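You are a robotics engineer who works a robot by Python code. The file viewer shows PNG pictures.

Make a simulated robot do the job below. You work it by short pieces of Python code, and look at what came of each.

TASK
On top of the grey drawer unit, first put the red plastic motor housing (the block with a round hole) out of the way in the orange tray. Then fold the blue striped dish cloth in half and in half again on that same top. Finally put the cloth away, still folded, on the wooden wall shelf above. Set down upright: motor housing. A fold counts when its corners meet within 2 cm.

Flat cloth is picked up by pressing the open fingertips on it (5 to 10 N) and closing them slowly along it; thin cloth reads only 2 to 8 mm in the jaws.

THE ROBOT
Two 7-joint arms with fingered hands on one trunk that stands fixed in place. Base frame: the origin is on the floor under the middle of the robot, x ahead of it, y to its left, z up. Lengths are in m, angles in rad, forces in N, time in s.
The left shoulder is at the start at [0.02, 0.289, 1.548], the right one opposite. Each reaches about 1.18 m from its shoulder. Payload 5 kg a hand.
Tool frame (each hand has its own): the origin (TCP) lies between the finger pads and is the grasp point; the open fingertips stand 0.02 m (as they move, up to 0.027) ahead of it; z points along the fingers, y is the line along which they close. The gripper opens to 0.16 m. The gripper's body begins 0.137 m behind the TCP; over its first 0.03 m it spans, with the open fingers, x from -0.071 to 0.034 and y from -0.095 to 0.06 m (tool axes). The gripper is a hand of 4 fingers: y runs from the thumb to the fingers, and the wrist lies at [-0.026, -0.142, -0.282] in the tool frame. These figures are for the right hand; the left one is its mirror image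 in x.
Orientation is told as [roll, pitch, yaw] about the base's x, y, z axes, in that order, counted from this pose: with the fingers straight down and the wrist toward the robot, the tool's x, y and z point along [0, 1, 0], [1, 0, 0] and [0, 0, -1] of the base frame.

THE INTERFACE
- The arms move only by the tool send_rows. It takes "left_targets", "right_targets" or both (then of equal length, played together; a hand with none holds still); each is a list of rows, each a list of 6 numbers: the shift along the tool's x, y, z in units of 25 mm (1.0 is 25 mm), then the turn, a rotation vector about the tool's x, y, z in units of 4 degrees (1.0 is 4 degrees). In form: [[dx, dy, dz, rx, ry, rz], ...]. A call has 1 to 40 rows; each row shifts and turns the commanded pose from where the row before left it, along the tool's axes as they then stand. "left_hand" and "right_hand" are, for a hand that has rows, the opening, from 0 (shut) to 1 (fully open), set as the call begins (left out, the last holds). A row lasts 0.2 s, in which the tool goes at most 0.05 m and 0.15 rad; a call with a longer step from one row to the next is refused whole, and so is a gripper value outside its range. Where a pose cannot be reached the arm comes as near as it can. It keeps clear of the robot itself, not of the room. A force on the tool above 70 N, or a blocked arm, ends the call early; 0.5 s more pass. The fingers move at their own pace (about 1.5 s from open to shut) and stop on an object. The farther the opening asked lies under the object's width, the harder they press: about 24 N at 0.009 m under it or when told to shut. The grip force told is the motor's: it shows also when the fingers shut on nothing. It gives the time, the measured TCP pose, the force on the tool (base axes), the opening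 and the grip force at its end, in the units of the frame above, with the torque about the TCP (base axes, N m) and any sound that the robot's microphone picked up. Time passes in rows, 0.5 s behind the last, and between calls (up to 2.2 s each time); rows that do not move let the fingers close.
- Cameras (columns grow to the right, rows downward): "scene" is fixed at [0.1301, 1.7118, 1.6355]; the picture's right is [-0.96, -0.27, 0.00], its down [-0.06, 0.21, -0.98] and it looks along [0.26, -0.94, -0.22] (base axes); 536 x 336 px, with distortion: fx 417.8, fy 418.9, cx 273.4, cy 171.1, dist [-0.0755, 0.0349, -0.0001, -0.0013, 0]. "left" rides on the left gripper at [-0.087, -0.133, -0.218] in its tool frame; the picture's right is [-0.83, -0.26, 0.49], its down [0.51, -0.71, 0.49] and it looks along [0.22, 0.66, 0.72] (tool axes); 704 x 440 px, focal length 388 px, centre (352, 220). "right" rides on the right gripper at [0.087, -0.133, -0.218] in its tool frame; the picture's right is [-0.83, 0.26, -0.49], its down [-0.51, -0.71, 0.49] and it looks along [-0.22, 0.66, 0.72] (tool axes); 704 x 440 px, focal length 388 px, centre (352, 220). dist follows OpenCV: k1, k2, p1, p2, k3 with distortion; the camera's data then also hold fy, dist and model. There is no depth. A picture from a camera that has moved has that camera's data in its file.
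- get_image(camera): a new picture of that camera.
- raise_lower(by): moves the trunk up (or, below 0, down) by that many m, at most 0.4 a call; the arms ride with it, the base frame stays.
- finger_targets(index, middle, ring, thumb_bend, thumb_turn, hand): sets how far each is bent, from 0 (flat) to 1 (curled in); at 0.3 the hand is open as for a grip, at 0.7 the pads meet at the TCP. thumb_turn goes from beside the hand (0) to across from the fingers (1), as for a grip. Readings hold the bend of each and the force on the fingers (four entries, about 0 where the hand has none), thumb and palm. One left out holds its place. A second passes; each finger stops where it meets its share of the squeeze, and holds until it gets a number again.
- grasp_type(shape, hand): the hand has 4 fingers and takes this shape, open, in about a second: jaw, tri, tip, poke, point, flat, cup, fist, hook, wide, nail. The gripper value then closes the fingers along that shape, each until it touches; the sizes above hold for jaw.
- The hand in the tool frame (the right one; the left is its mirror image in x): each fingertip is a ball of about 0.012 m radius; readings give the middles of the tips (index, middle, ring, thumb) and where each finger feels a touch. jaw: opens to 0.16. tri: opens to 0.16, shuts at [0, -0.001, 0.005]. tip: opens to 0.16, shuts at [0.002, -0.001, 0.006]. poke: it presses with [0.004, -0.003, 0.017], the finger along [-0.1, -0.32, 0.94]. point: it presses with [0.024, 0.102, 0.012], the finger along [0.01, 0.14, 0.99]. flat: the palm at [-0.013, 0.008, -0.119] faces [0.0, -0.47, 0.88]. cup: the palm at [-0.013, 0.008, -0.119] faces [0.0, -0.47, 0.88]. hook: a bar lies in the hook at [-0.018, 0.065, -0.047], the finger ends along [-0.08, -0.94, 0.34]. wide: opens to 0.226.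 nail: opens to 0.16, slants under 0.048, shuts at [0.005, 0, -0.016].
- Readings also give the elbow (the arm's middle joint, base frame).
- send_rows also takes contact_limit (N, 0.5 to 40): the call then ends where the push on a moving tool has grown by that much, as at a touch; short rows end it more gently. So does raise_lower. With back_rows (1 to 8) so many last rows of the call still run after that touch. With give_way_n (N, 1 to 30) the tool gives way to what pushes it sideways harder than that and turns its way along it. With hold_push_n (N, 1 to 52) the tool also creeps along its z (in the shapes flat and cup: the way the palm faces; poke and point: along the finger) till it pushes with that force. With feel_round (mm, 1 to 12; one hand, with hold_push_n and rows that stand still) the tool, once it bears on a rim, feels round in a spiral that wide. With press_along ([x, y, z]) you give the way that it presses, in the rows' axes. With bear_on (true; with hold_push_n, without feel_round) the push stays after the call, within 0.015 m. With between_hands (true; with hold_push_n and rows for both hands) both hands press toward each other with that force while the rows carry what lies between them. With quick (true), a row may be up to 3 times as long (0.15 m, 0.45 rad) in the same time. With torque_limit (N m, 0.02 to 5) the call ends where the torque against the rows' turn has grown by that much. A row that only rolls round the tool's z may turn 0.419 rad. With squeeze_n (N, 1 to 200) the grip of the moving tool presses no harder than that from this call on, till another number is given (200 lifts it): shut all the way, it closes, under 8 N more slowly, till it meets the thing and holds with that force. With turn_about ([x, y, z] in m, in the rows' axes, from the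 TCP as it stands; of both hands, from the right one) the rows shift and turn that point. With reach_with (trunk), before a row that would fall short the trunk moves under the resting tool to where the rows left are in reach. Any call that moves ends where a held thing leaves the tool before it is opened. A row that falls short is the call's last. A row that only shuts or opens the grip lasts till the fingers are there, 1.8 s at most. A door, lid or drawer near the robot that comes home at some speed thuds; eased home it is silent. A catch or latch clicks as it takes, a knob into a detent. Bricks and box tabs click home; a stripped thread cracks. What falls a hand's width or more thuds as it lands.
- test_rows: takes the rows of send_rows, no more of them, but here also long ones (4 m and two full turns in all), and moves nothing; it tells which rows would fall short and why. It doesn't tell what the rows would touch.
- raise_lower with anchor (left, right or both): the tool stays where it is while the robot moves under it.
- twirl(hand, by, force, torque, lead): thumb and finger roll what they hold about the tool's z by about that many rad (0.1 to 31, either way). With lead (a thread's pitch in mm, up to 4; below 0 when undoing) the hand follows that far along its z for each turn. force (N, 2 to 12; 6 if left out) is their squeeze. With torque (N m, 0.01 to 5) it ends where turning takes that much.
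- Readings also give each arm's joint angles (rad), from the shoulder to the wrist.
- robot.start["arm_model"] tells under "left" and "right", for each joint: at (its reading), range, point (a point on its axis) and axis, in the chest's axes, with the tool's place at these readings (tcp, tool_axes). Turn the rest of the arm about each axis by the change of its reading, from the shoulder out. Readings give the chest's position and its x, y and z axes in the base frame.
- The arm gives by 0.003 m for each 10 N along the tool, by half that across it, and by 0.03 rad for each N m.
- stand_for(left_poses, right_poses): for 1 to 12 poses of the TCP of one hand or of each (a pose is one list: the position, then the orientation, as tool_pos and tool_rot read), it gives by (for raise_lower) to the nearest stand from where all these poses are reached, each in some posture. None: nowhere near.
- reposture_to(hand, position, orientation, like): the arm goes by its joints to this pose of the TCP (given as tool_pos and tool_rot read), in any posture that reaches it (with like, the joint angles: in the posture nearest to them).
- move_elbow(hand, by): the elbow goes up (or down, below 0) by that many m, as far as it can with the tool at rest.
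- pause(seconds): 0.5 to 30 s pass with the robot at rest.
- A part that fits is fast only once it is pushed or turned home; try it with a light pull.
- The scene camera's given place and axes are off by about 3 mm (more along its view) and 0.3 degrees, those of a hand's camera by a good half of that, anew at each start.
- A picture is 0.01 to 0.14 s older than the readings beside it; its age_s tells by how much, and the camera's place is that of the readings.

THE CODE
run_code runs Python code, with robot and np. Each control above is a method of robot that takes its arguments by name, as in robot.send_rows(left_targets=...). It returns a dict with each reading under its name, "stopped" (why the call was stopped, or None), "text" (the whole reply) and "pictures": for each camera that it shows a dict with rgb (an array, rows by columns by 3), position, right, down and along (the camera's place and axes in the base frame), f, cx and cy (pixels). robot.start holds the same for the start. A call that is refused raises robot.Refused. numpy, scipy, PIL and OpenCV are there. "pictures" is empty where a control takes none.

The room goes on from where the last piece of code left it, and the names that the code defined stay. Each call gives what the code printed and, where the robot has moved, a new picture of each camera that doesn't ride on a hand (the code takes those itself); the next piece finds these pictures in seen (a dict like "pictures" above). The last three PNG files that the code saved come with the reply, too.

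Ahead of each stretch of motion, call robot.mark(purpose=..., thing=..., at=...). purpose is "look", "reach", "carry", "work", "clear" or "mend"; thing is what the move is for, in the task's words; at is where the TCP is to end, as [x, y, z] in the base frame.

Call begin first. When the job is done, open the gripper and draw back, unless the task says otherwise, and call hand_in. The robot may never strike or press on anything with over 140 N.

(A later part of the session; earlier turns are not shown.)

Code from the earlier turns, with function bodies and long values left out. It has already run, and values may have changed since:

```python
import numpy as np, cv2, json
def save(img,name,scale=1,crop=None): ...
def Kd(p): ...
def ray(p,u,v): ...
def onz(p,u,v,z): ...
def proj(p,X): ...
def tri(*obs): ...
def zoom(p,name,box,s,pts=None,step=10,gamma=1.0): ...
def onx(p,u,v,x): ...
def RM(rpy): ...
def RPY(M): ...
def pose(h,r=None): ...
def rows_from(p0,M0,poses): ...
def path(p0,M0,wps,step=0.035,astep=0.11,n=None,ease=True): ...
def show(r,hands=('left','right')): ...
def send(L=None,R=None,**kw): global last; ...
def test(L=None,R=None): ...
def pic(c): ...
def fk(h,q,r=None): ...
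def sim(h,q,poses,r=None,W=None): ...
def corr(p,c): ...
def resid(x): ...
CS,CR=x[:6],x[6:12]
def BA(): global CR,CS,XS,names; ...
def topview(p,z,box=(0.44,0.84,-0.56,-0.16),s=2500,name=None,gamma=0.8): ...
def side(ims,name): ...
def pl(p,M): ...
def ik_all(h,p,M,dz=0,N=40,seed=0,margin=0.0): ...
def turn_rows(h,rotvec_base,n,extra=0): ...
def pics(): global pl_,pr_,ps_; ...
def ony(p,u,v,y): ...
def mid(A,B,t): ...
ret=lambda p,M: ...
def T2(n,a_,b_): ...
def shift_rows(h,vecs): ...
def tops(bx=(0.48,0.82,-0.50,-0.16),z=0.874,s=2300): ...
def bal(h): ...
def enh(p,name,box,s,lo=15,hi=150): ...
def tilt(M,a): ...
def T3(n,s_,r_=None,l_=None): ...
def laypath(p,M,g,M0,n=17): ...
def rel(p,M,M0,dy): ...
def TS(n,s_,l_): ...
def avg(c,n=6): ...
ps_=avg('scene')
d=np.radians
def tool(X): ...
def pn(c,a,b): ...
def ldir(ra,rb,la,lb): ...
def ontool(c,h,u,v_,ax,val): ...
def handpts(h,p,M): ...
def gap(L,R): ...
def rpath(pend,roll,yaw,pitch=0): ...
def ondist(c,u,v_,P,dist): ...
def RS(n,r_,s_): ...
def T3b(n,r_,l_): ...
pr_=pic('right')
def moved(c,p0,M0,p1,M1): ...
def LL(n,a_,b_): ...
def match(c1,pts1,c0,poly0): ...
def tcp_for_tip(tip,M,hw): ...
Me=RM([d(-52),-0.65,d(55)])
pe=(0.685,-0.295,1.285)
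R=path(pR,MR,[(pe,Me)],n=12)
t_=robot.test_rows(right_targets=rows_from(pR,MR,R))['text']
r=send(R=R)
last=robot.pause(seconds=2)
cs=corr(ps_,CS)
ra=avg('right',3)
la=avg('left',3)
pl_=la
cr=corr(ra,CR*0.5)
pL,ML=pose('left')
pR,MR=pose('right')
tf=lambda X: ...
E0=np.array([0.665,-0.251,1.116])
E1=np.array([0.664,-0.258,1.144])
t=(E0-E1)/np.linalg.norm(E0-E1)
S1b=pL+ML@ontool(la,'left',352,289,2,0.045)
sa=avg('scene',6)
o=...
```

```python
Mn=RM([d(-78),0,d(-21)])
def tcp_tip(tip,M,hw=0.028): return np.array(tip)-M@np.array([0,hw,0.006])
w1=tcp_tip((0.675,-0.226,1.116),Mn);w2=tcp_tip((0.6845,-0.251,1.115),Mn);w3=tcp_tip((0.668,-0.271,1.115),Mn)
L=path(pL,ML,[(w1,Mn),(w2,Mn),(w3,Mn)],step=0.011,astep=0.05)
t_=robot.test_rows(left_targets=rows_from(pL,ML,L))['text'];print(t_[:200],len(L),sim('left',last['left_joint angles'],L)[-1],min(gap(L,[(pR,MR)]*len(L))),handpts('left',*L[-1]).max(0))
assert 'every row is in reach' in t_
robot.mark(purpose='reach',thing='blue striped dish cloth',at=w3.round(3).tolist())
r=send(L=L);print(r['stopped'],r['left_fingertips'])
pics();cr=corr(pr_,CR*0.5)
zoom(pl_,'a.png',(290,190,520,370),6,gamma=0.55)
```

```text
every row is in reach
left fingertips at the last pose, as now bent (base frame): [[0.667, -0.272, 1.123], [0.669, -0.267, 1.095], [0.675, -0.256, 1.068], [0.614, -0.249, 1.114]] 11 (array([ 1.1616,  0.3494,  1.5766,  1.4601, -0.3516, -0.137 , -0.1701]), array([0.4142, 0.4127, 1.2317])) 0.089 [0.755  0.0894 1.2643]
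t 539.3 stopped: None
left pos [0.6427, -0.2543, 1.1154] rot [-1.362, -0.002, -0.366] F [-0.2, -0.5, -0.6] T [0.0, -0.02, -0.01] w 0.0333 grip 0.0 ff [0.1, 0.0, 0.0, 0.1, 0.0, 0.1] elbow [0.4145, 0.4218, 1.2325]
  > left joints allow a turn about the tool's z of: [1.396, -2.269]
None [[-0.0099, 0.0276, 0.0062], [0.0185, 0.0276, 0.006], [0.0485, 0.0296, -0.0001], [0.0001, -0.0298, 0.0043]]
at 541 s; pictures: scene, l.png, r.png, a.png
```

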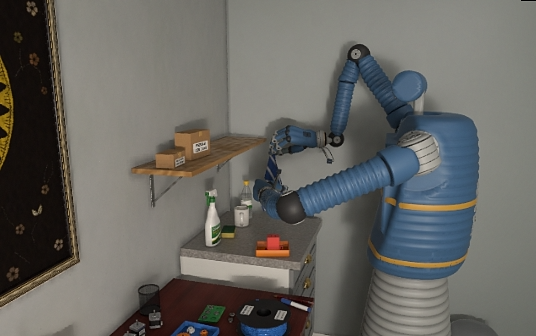

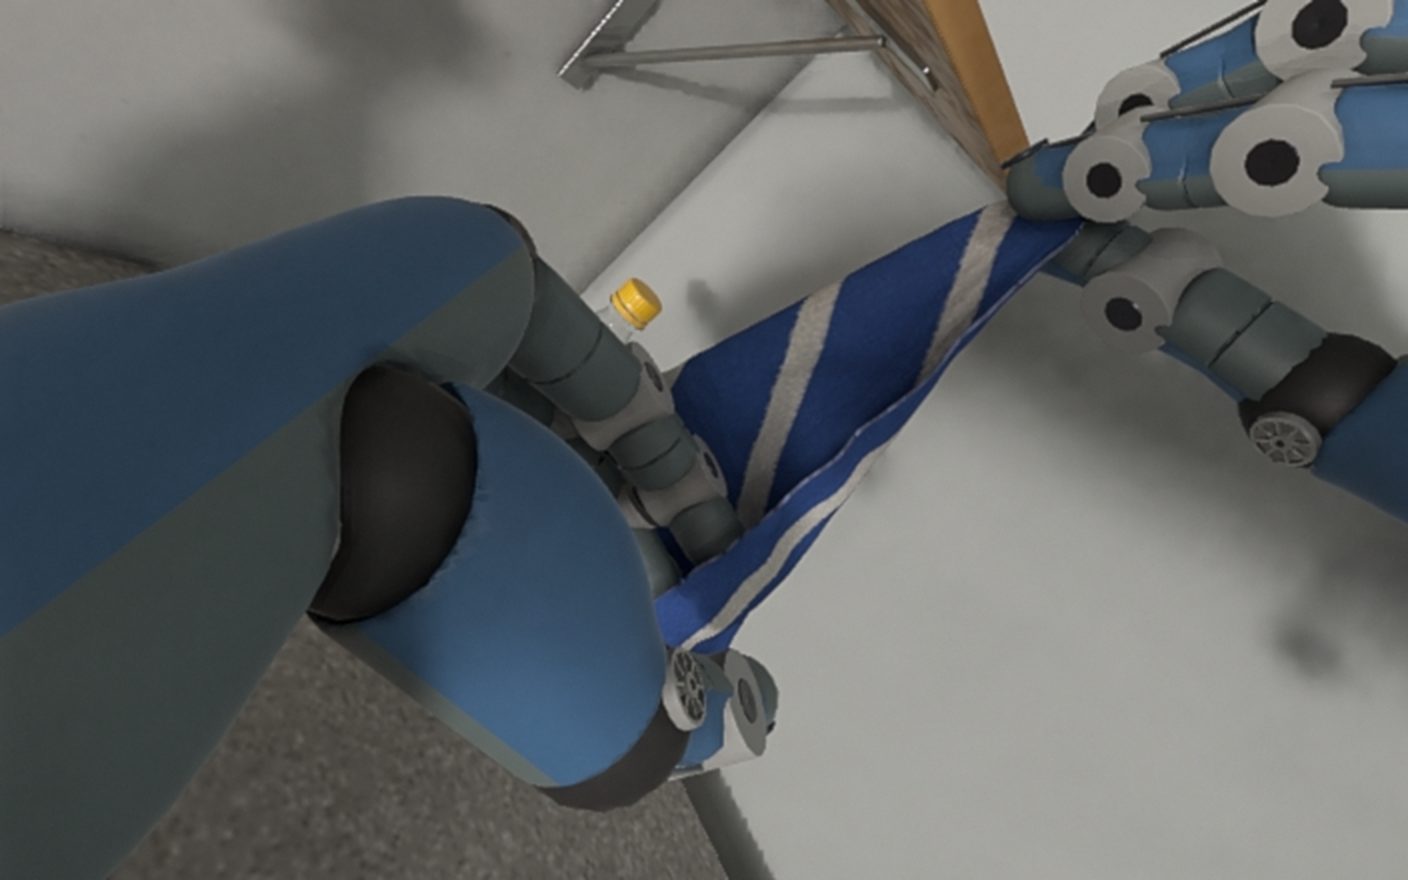

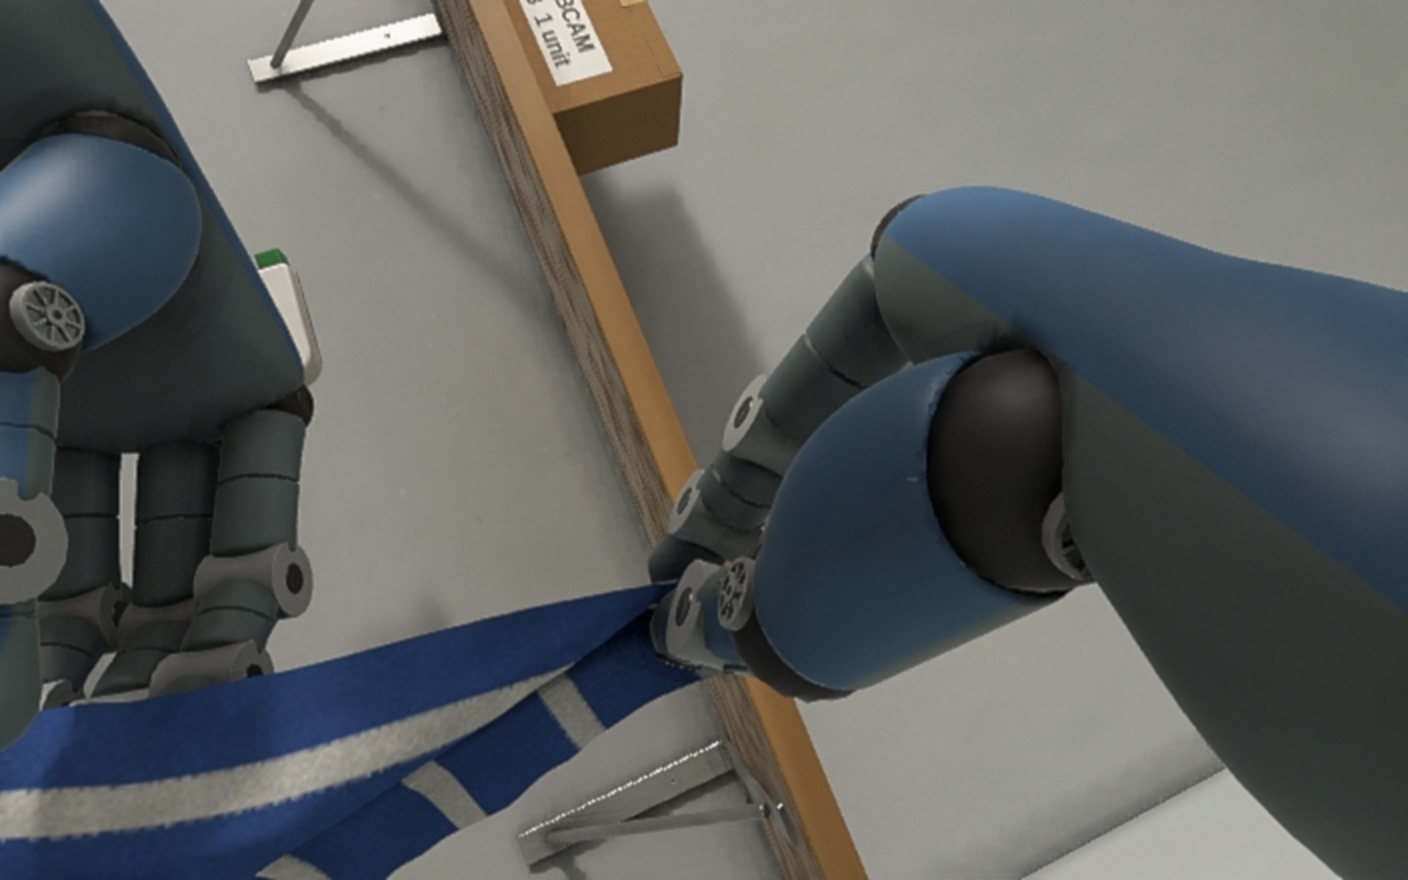

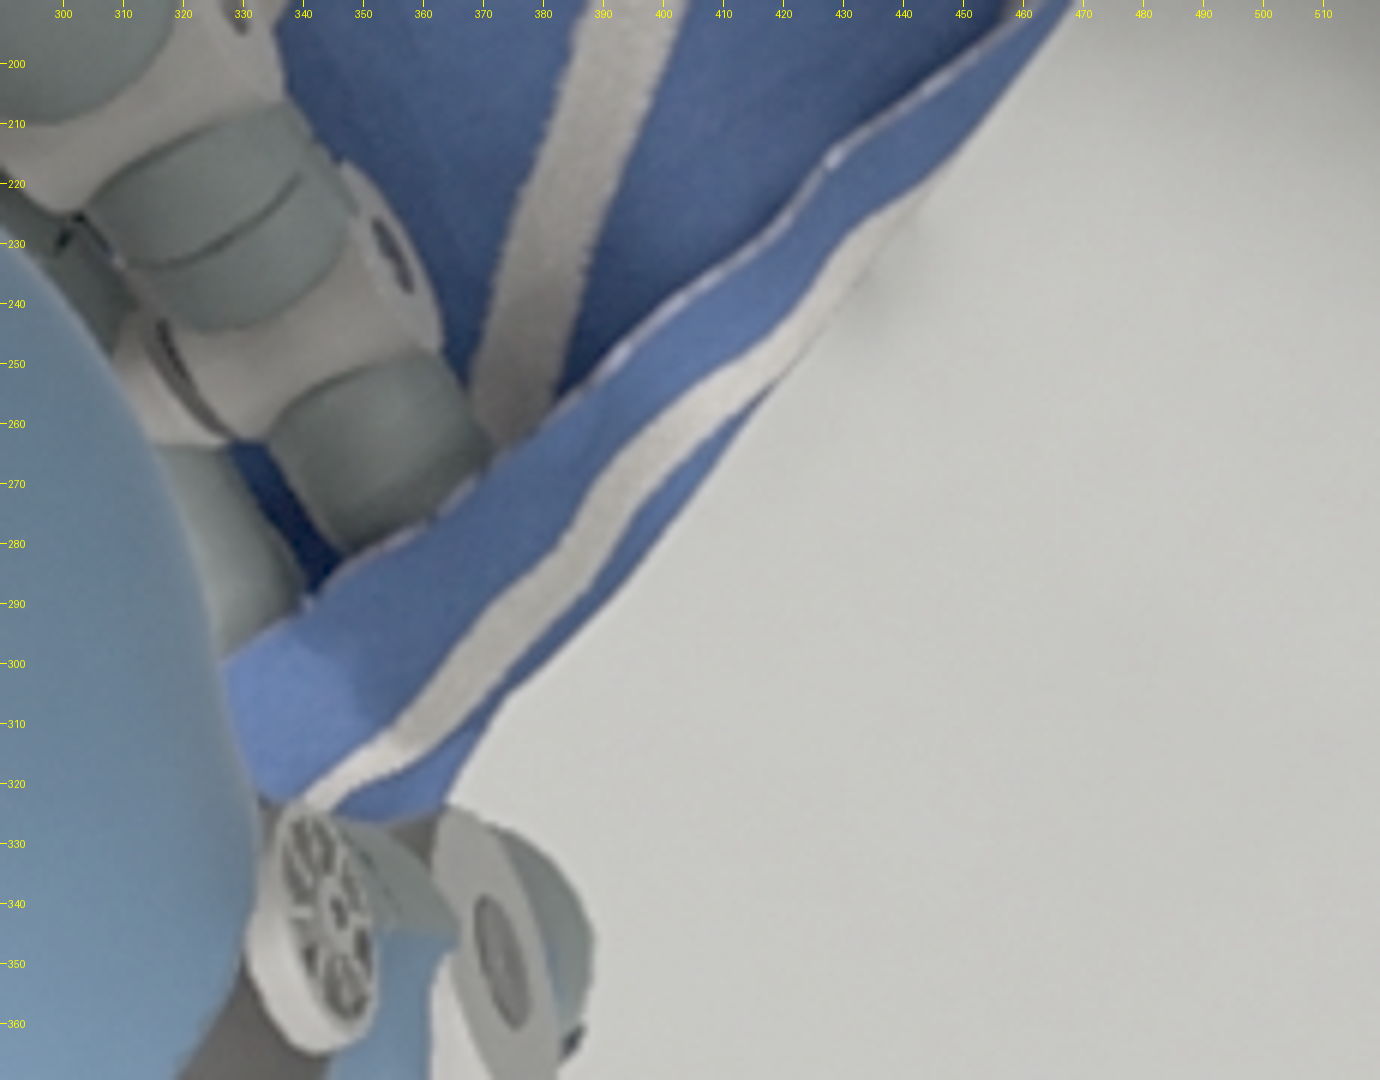

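```python
pics();cr=corr(pr_,CR*0.5);pL,ML=pose('left');la=pl_
print('edge');match(la,[(328,299),(345,285),(362,275),(390,251)],cr,[(-20,360),(20,355),(70,351),(110,343),(160,327),(220,312)])
print('s1');match(la,[(343,323),(360,311),(378,290),(398,264)],cr,[(-60,408),(0,407),(60,404),(120,391),(180,373),(240,351)])
zoom(pr_,'b.png',(0,285,230,440),6,gamma=0.5)
```

```text
edge
(328, 299) [ 0.655 -0.251  1.103] [0.0, 0.0] [ 0.013  0.01  -0.005]
(345, 285) [ 0.657 -0.255  1.118] [0.0001, 0.0001] [-0.002  0.014 -0.004]
(362, 275) [ 0.656 -0.259  1.131] [0.0001, 0.0001] [-0.015  0.015 -0.003]
(390, 251) [ 0.659 -0.263  1.156] [0.0001, 0.0001] [-0.041  0.019 -0.006]
s1
(343, 323) [ 0.639 -0.27   1.093] [0.0, 0.0] [0.018 0.002 0.02 ]
(360, 311) [ 0.64  -0.276  1.107] [0.0, 0.0] [0.004 0.006 0.022]
(378, 290) [ 0.647 -0.284  1.124] [0.0001, 0.0001] [-0.014  0.014  0.024]
(398, 264) [ 0.655 -0.289  1.147] [0.0, 0.0] [-0.036  0.024  0.021]
at 545 s; pictures: l.png, r.png, b.png
```

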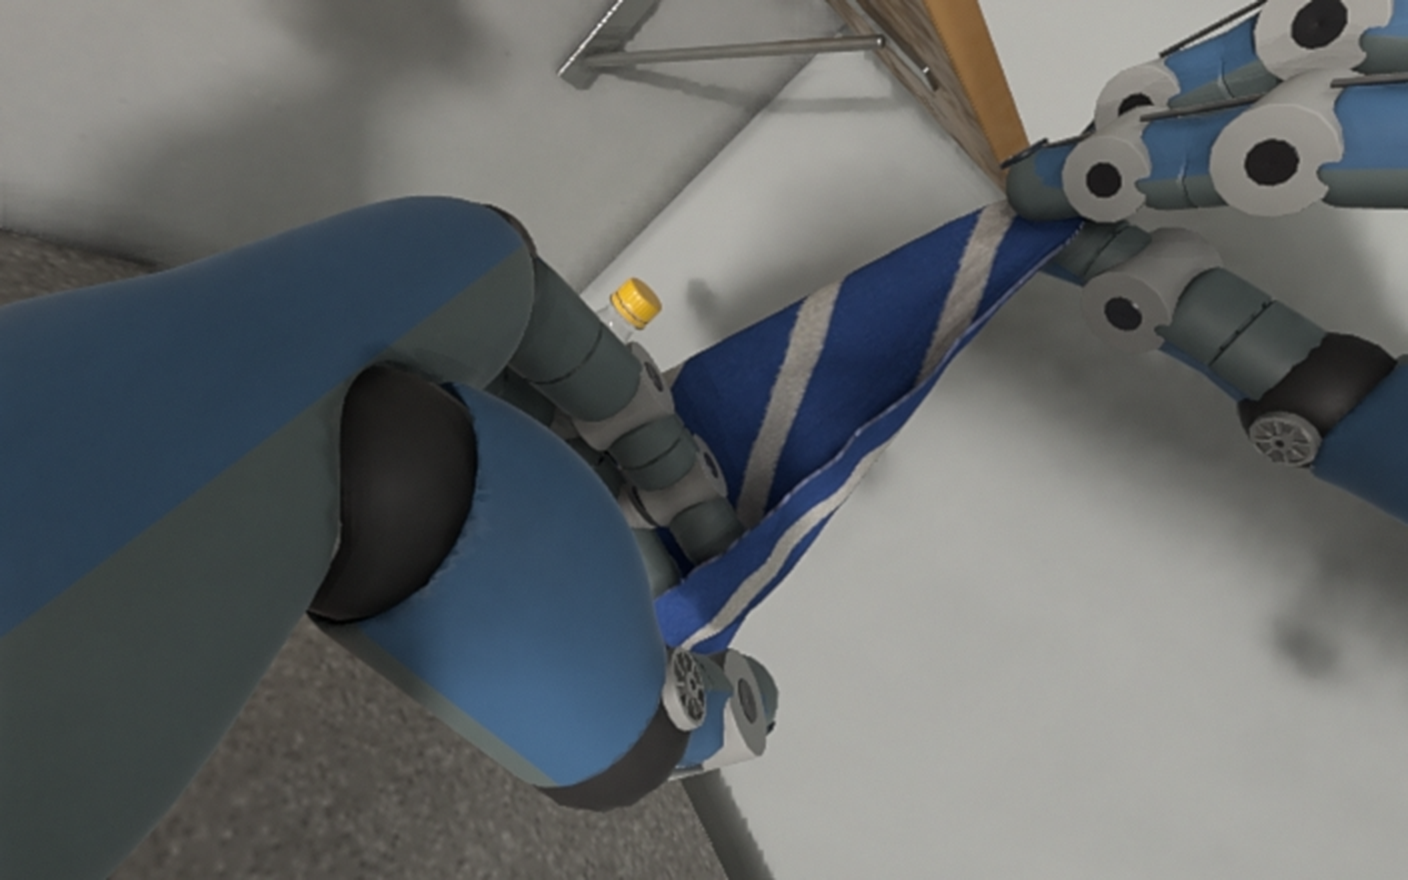

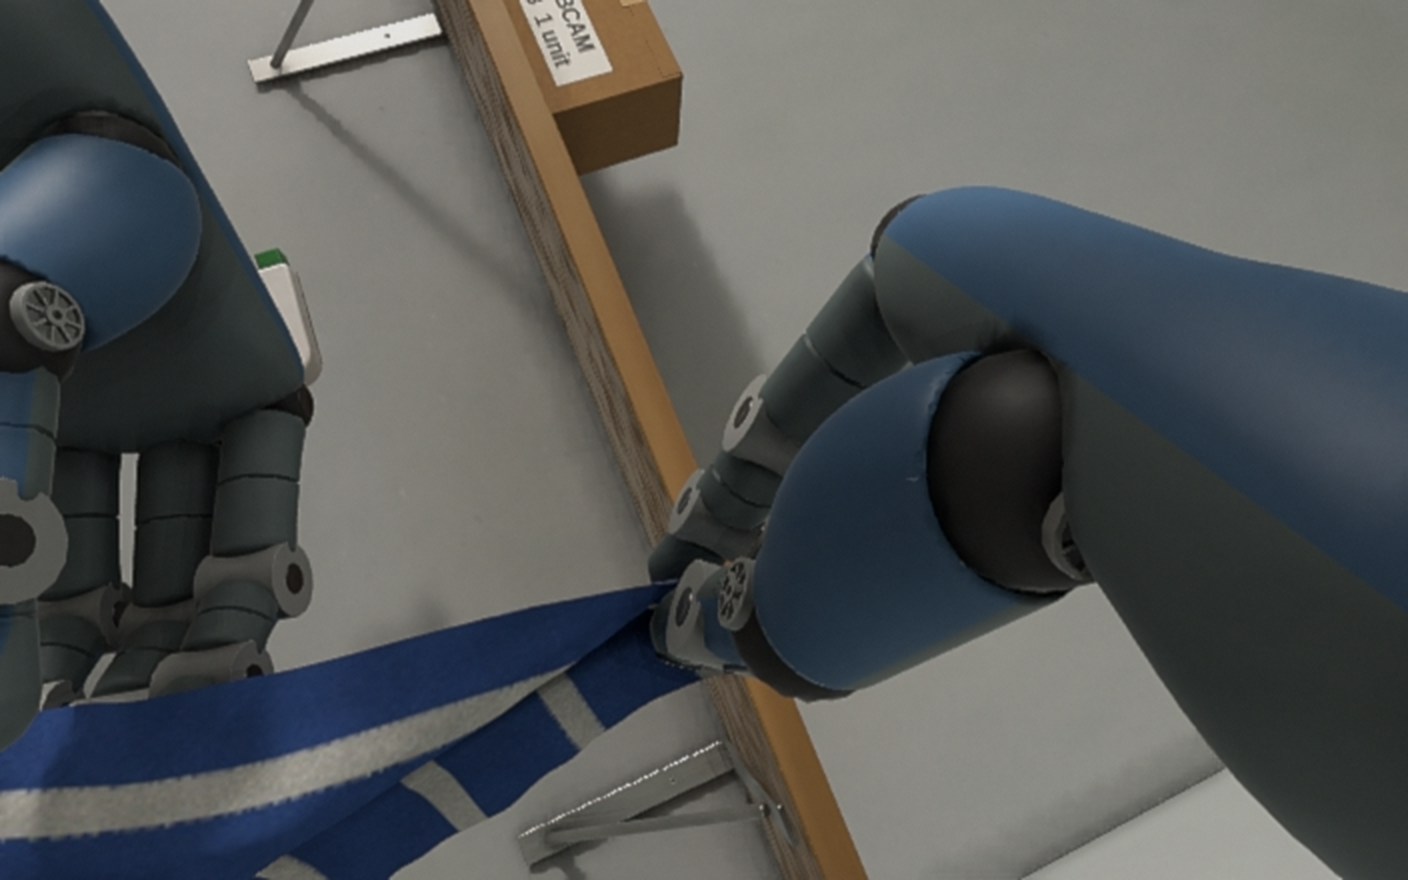

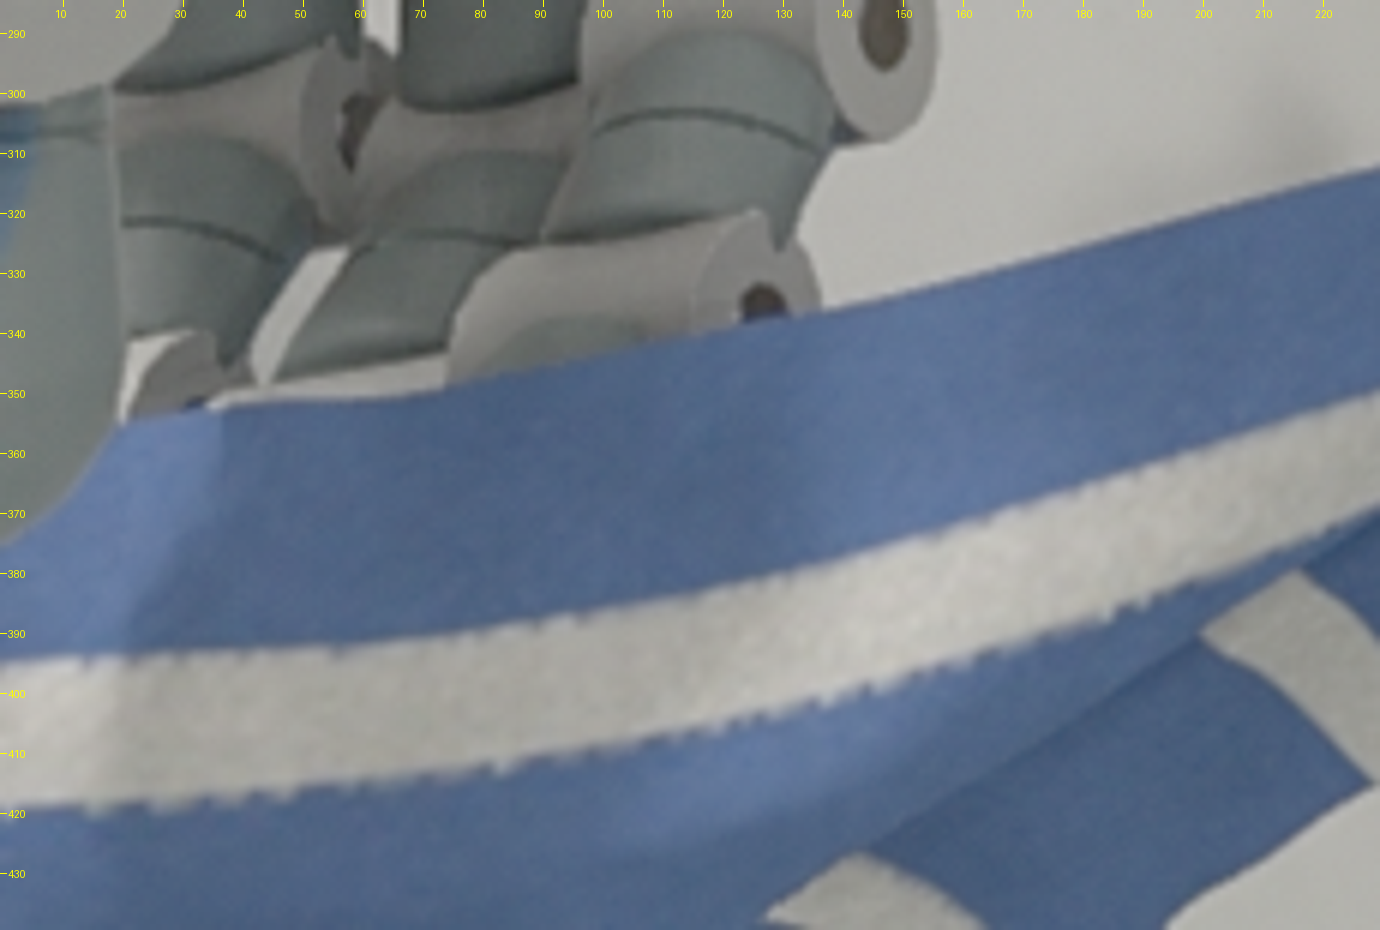

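```python
L=[(pL+ML@np.array(x),ML) for x in [(0,0.004,0.001),(0,0.006,0.006),(0,0.004,0.012)]]
r=send(L=L);print(r['stopped'])
pics();cr=corr(pr_,CR*0.5);pL,ML=pose('left');la=pl_
zoom(pr_,'b.png',(0,285,230,440),5,gamma=0.5);zoom(pl_,'a.png',(290,190,520,370),5,gamma=0.55)
```

```text
t 548.2 stopped: None
left pos [0.6423, -0.2672, 1.1122] rot [-1.362, -0.002, -0.366] F [-0.7, 0.1, -0.7] T [-0.02, -0.03, -0.01] w 0.0333 grip 0.1 ff [0.1, 0.0, 0.0, 0.0, 0.0, 0.1] elbow [0.4138, 0.4089, 1.23]
  > left joints allow a turn about the tool's z of: [1.222, -2.269]
None
at 550 s; pictures: scene, r.png, b.png, a.png
```

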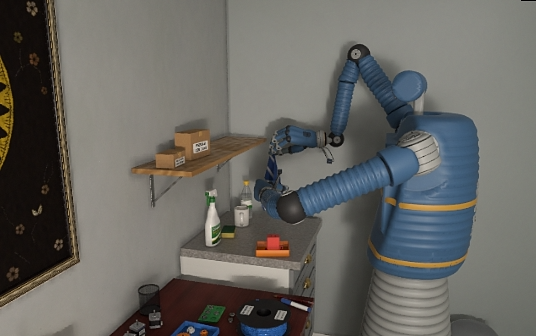

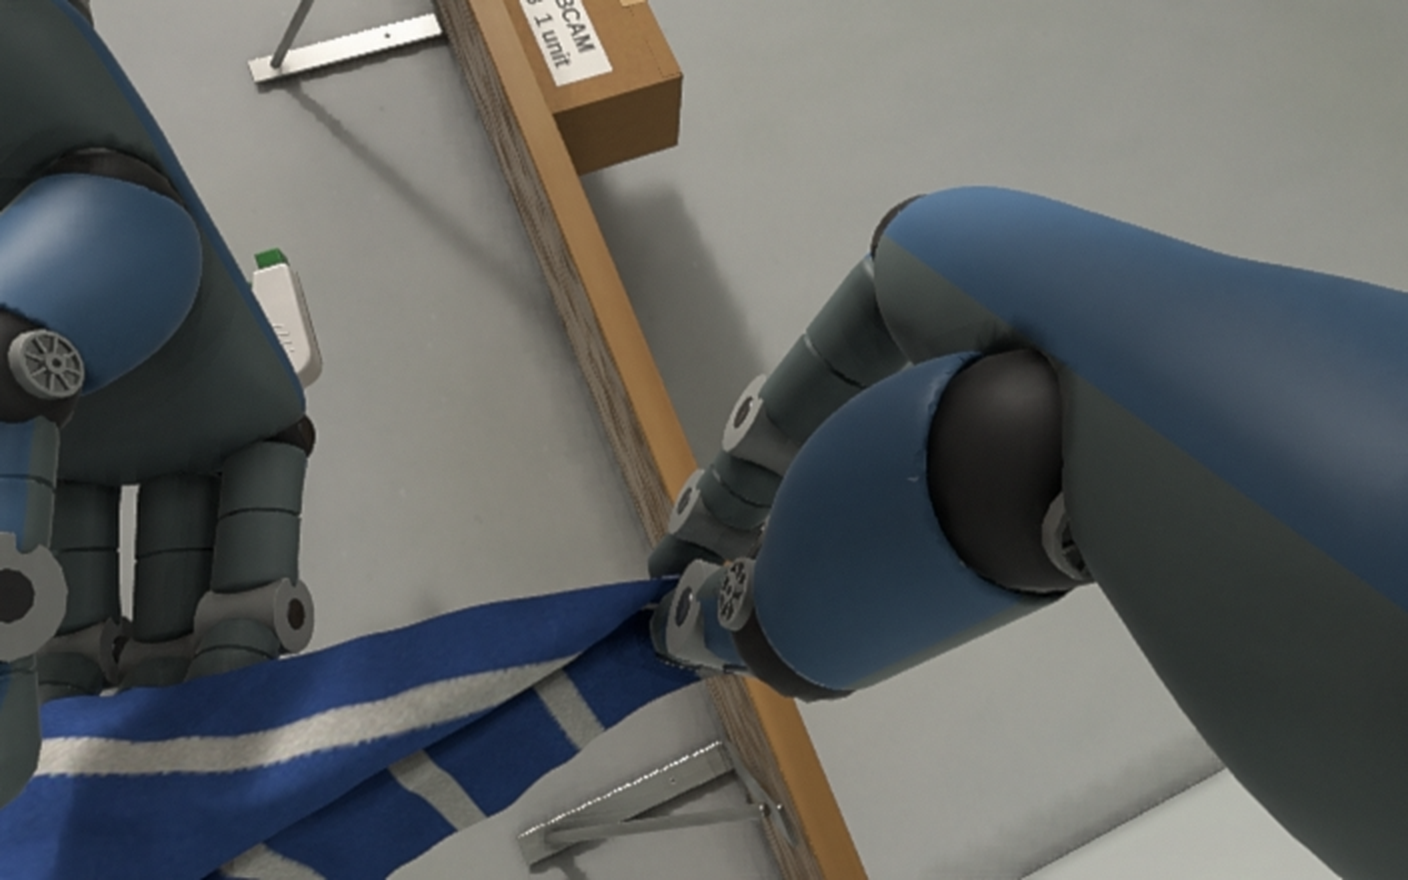

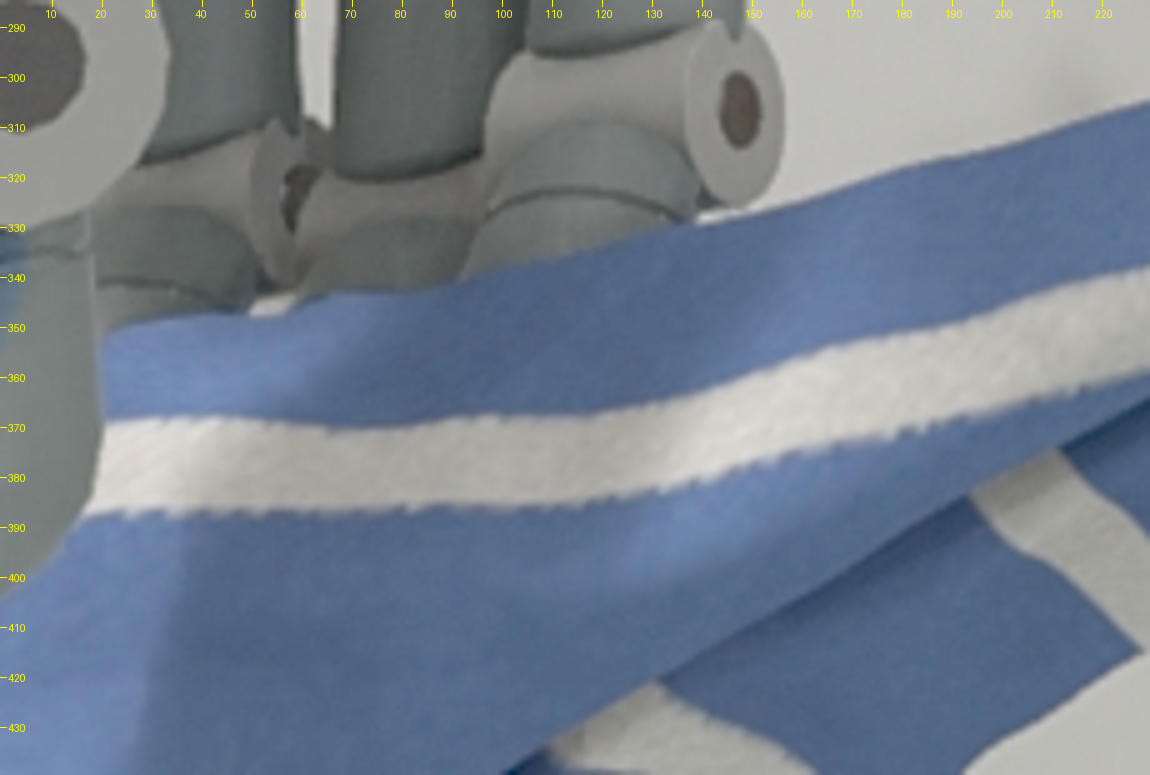

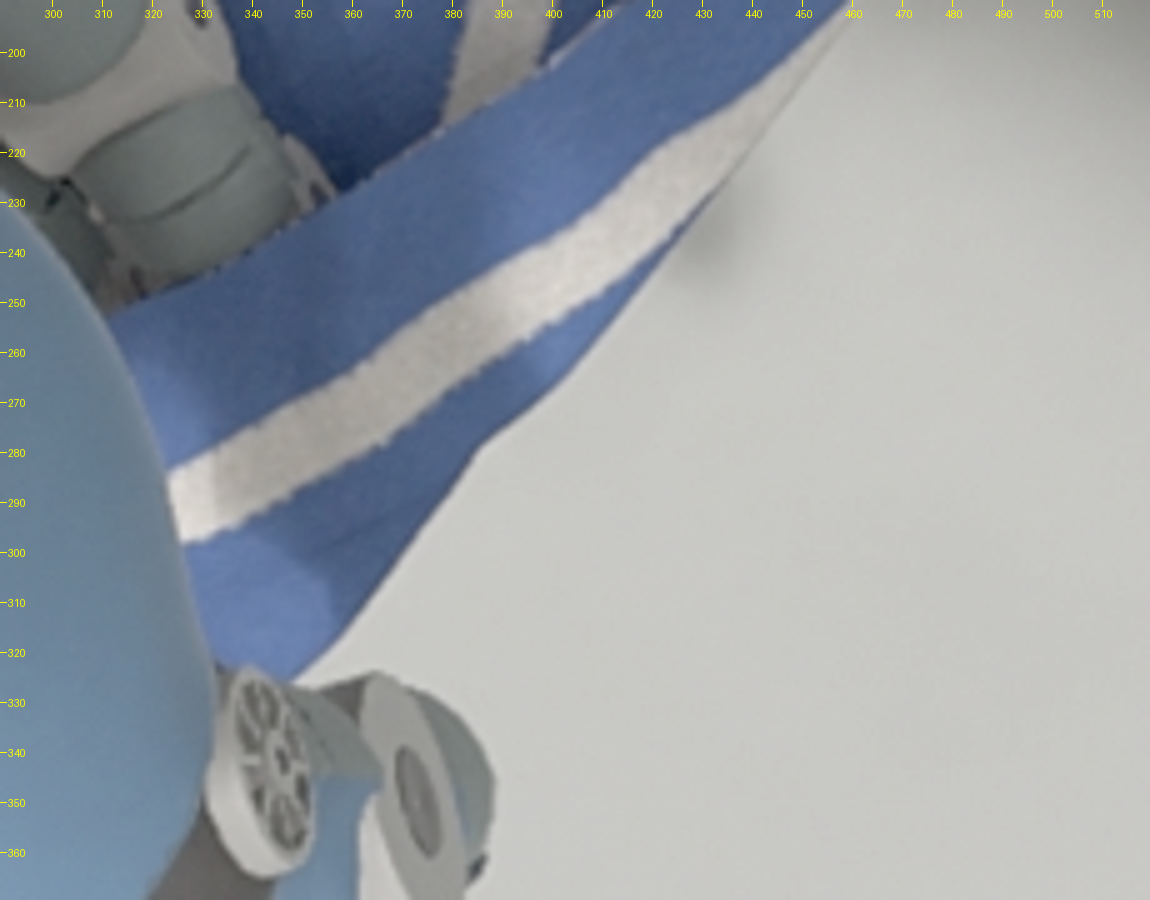

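```python
pics();cr=corr(pr_,CR*0.5);la=pl_
print('edge');match(la,[(312,253),(335,242),(358,227),(385,211)],cr,[(-20,357),(20,351),(70,344),(110,336),(160,322),(220,307)])
print('s1');match(la,[(326,290),(345,281),(370,266),(400,244)],cr,[(-60,377),(20,378),(70,378),(120,376),(170,362),(230,349)])
zoom(pr_,'b.png',(0,285,230,440),5,gamma=0.5);zoom(pl_,'a.png',(290,190,520,370),5,gamma=0.55)
```

```text
edge
(312, 253) [ 0.684 -0.251  1.113] [0.0, 0.0] [ 0.006  0.033 -0.029]
(335, 242) [ 0.681 -0.255  1.13 ] [0.0001, 0.0001] [-0.012  0.032 -0.028]
(358, 227) [ 0.68  -0.258  1.149] [0.0001, 0.0001] [-0.031  0.032 -0.029]
(385, 211) [ 0.678 -0.261  1.17 ] [0.0001, 0.0001] [-0.053  0.031 -0.03 ]
s1
(326, 290) [ 0.661 -0.263  1.102] [0.0, 0.0] [ 0.012  0.016 -0.008]
(345, 281) [ 0.659 -0.269  1.115] [0.0001, 0.0001] [-0.002  0.016 -0.005]
(370, 266) [ 0.659 -0.277  1.134] [0.0001, 0.0001] [-0.022  0.019 -0.002]
(400, 244) [ 0.661 -0.284  1.159] [0.0001, 0.0001] [-0.048  0.023 -0.001]
at 553 s; pictures: r.png, b.png, a.png
```

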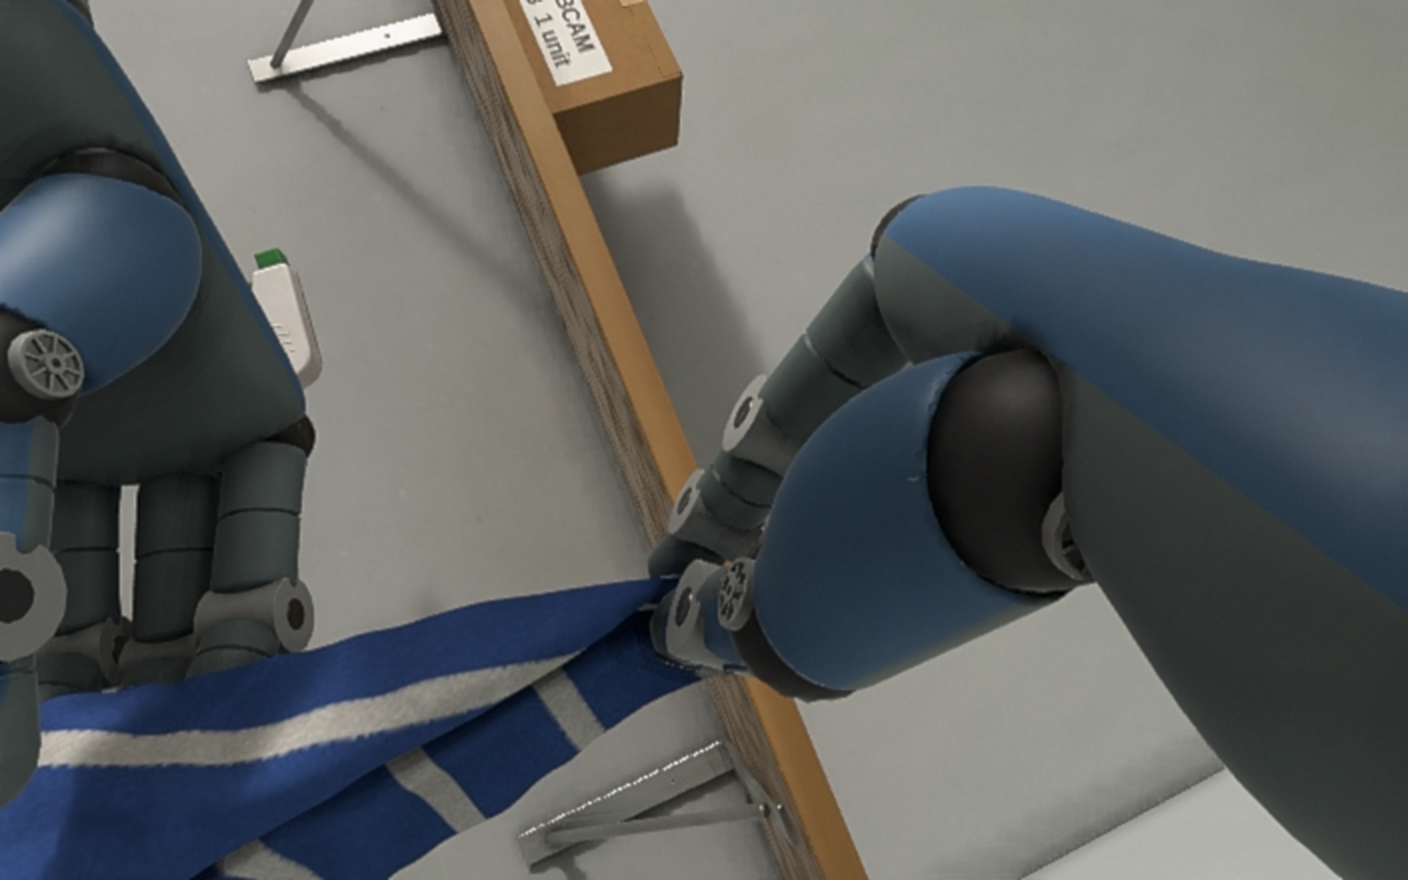

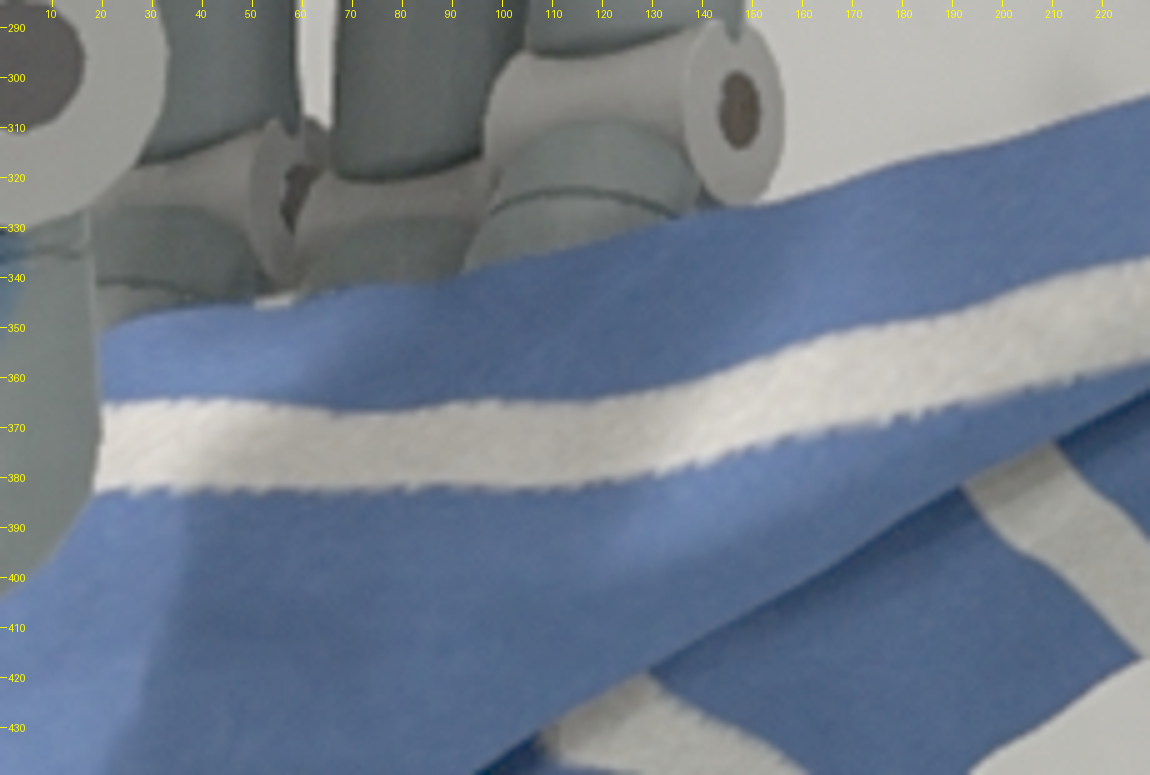

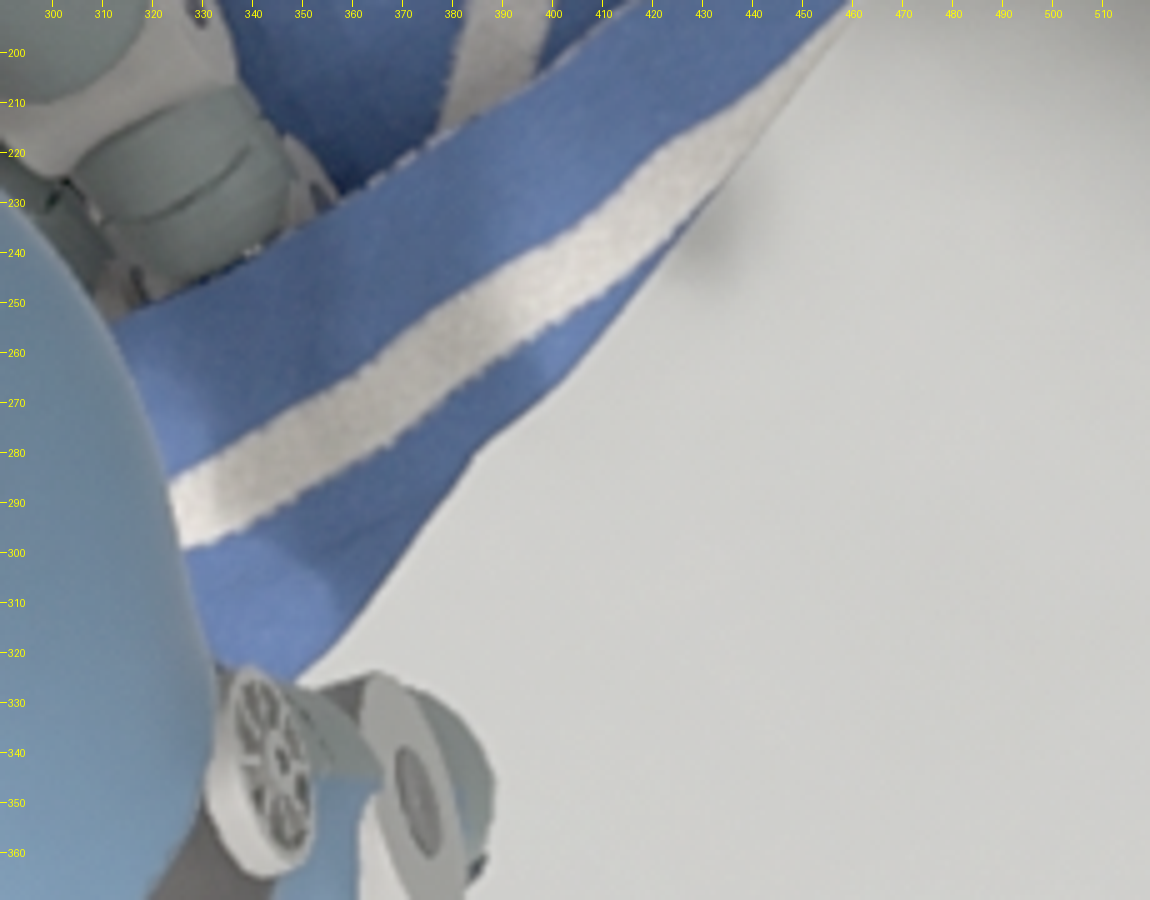

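```python
L=[(pL+ML@np.array(x),ML) for x in [(0,0.0,-0.004),(0,0.0,-0.01),(0,0.0,-0.015)]]
r=send(L=L);print(r['stopped'])
pics();cr=corr(pr_,CR*0.5);pL,ML=pose('left');la=pl_
zoom(pr_,'b.png',(0,285,230,440),5,gamma=0.5);zoom(pl_,'a.png',(290,190,520,370),5,gamma=0.55)
print(proj(pl_,pL+ML@np.array([[0,0.016,0.006],[0,0.016,-0.014]]).T[:,0]),proj(pl_,pL+ML@np.array([0,0.022,-0.014])))
```

```text
t 556.1 stopped: None
left pos [0.6483, -0.2517, 1.1165] rot [-1.362, -0.002, -0.366] F [0.2, -0.4, 0.3] T [0.04, -0.02, 0.01] w 0.0333 grip 0.0 ff [0.0, 0.0, 0.0, 0.0, 0.1, 0.0] elbow [0.4147, 0.4216, 1.2346]
  > left joints allow a turn about the tool's z of: [1.222, -2.269]
None
[[349.9004 286.6266]] [[333.3939 268.7845]]
at 557 s; pictures: scene, r.png, b.png, a.png
```

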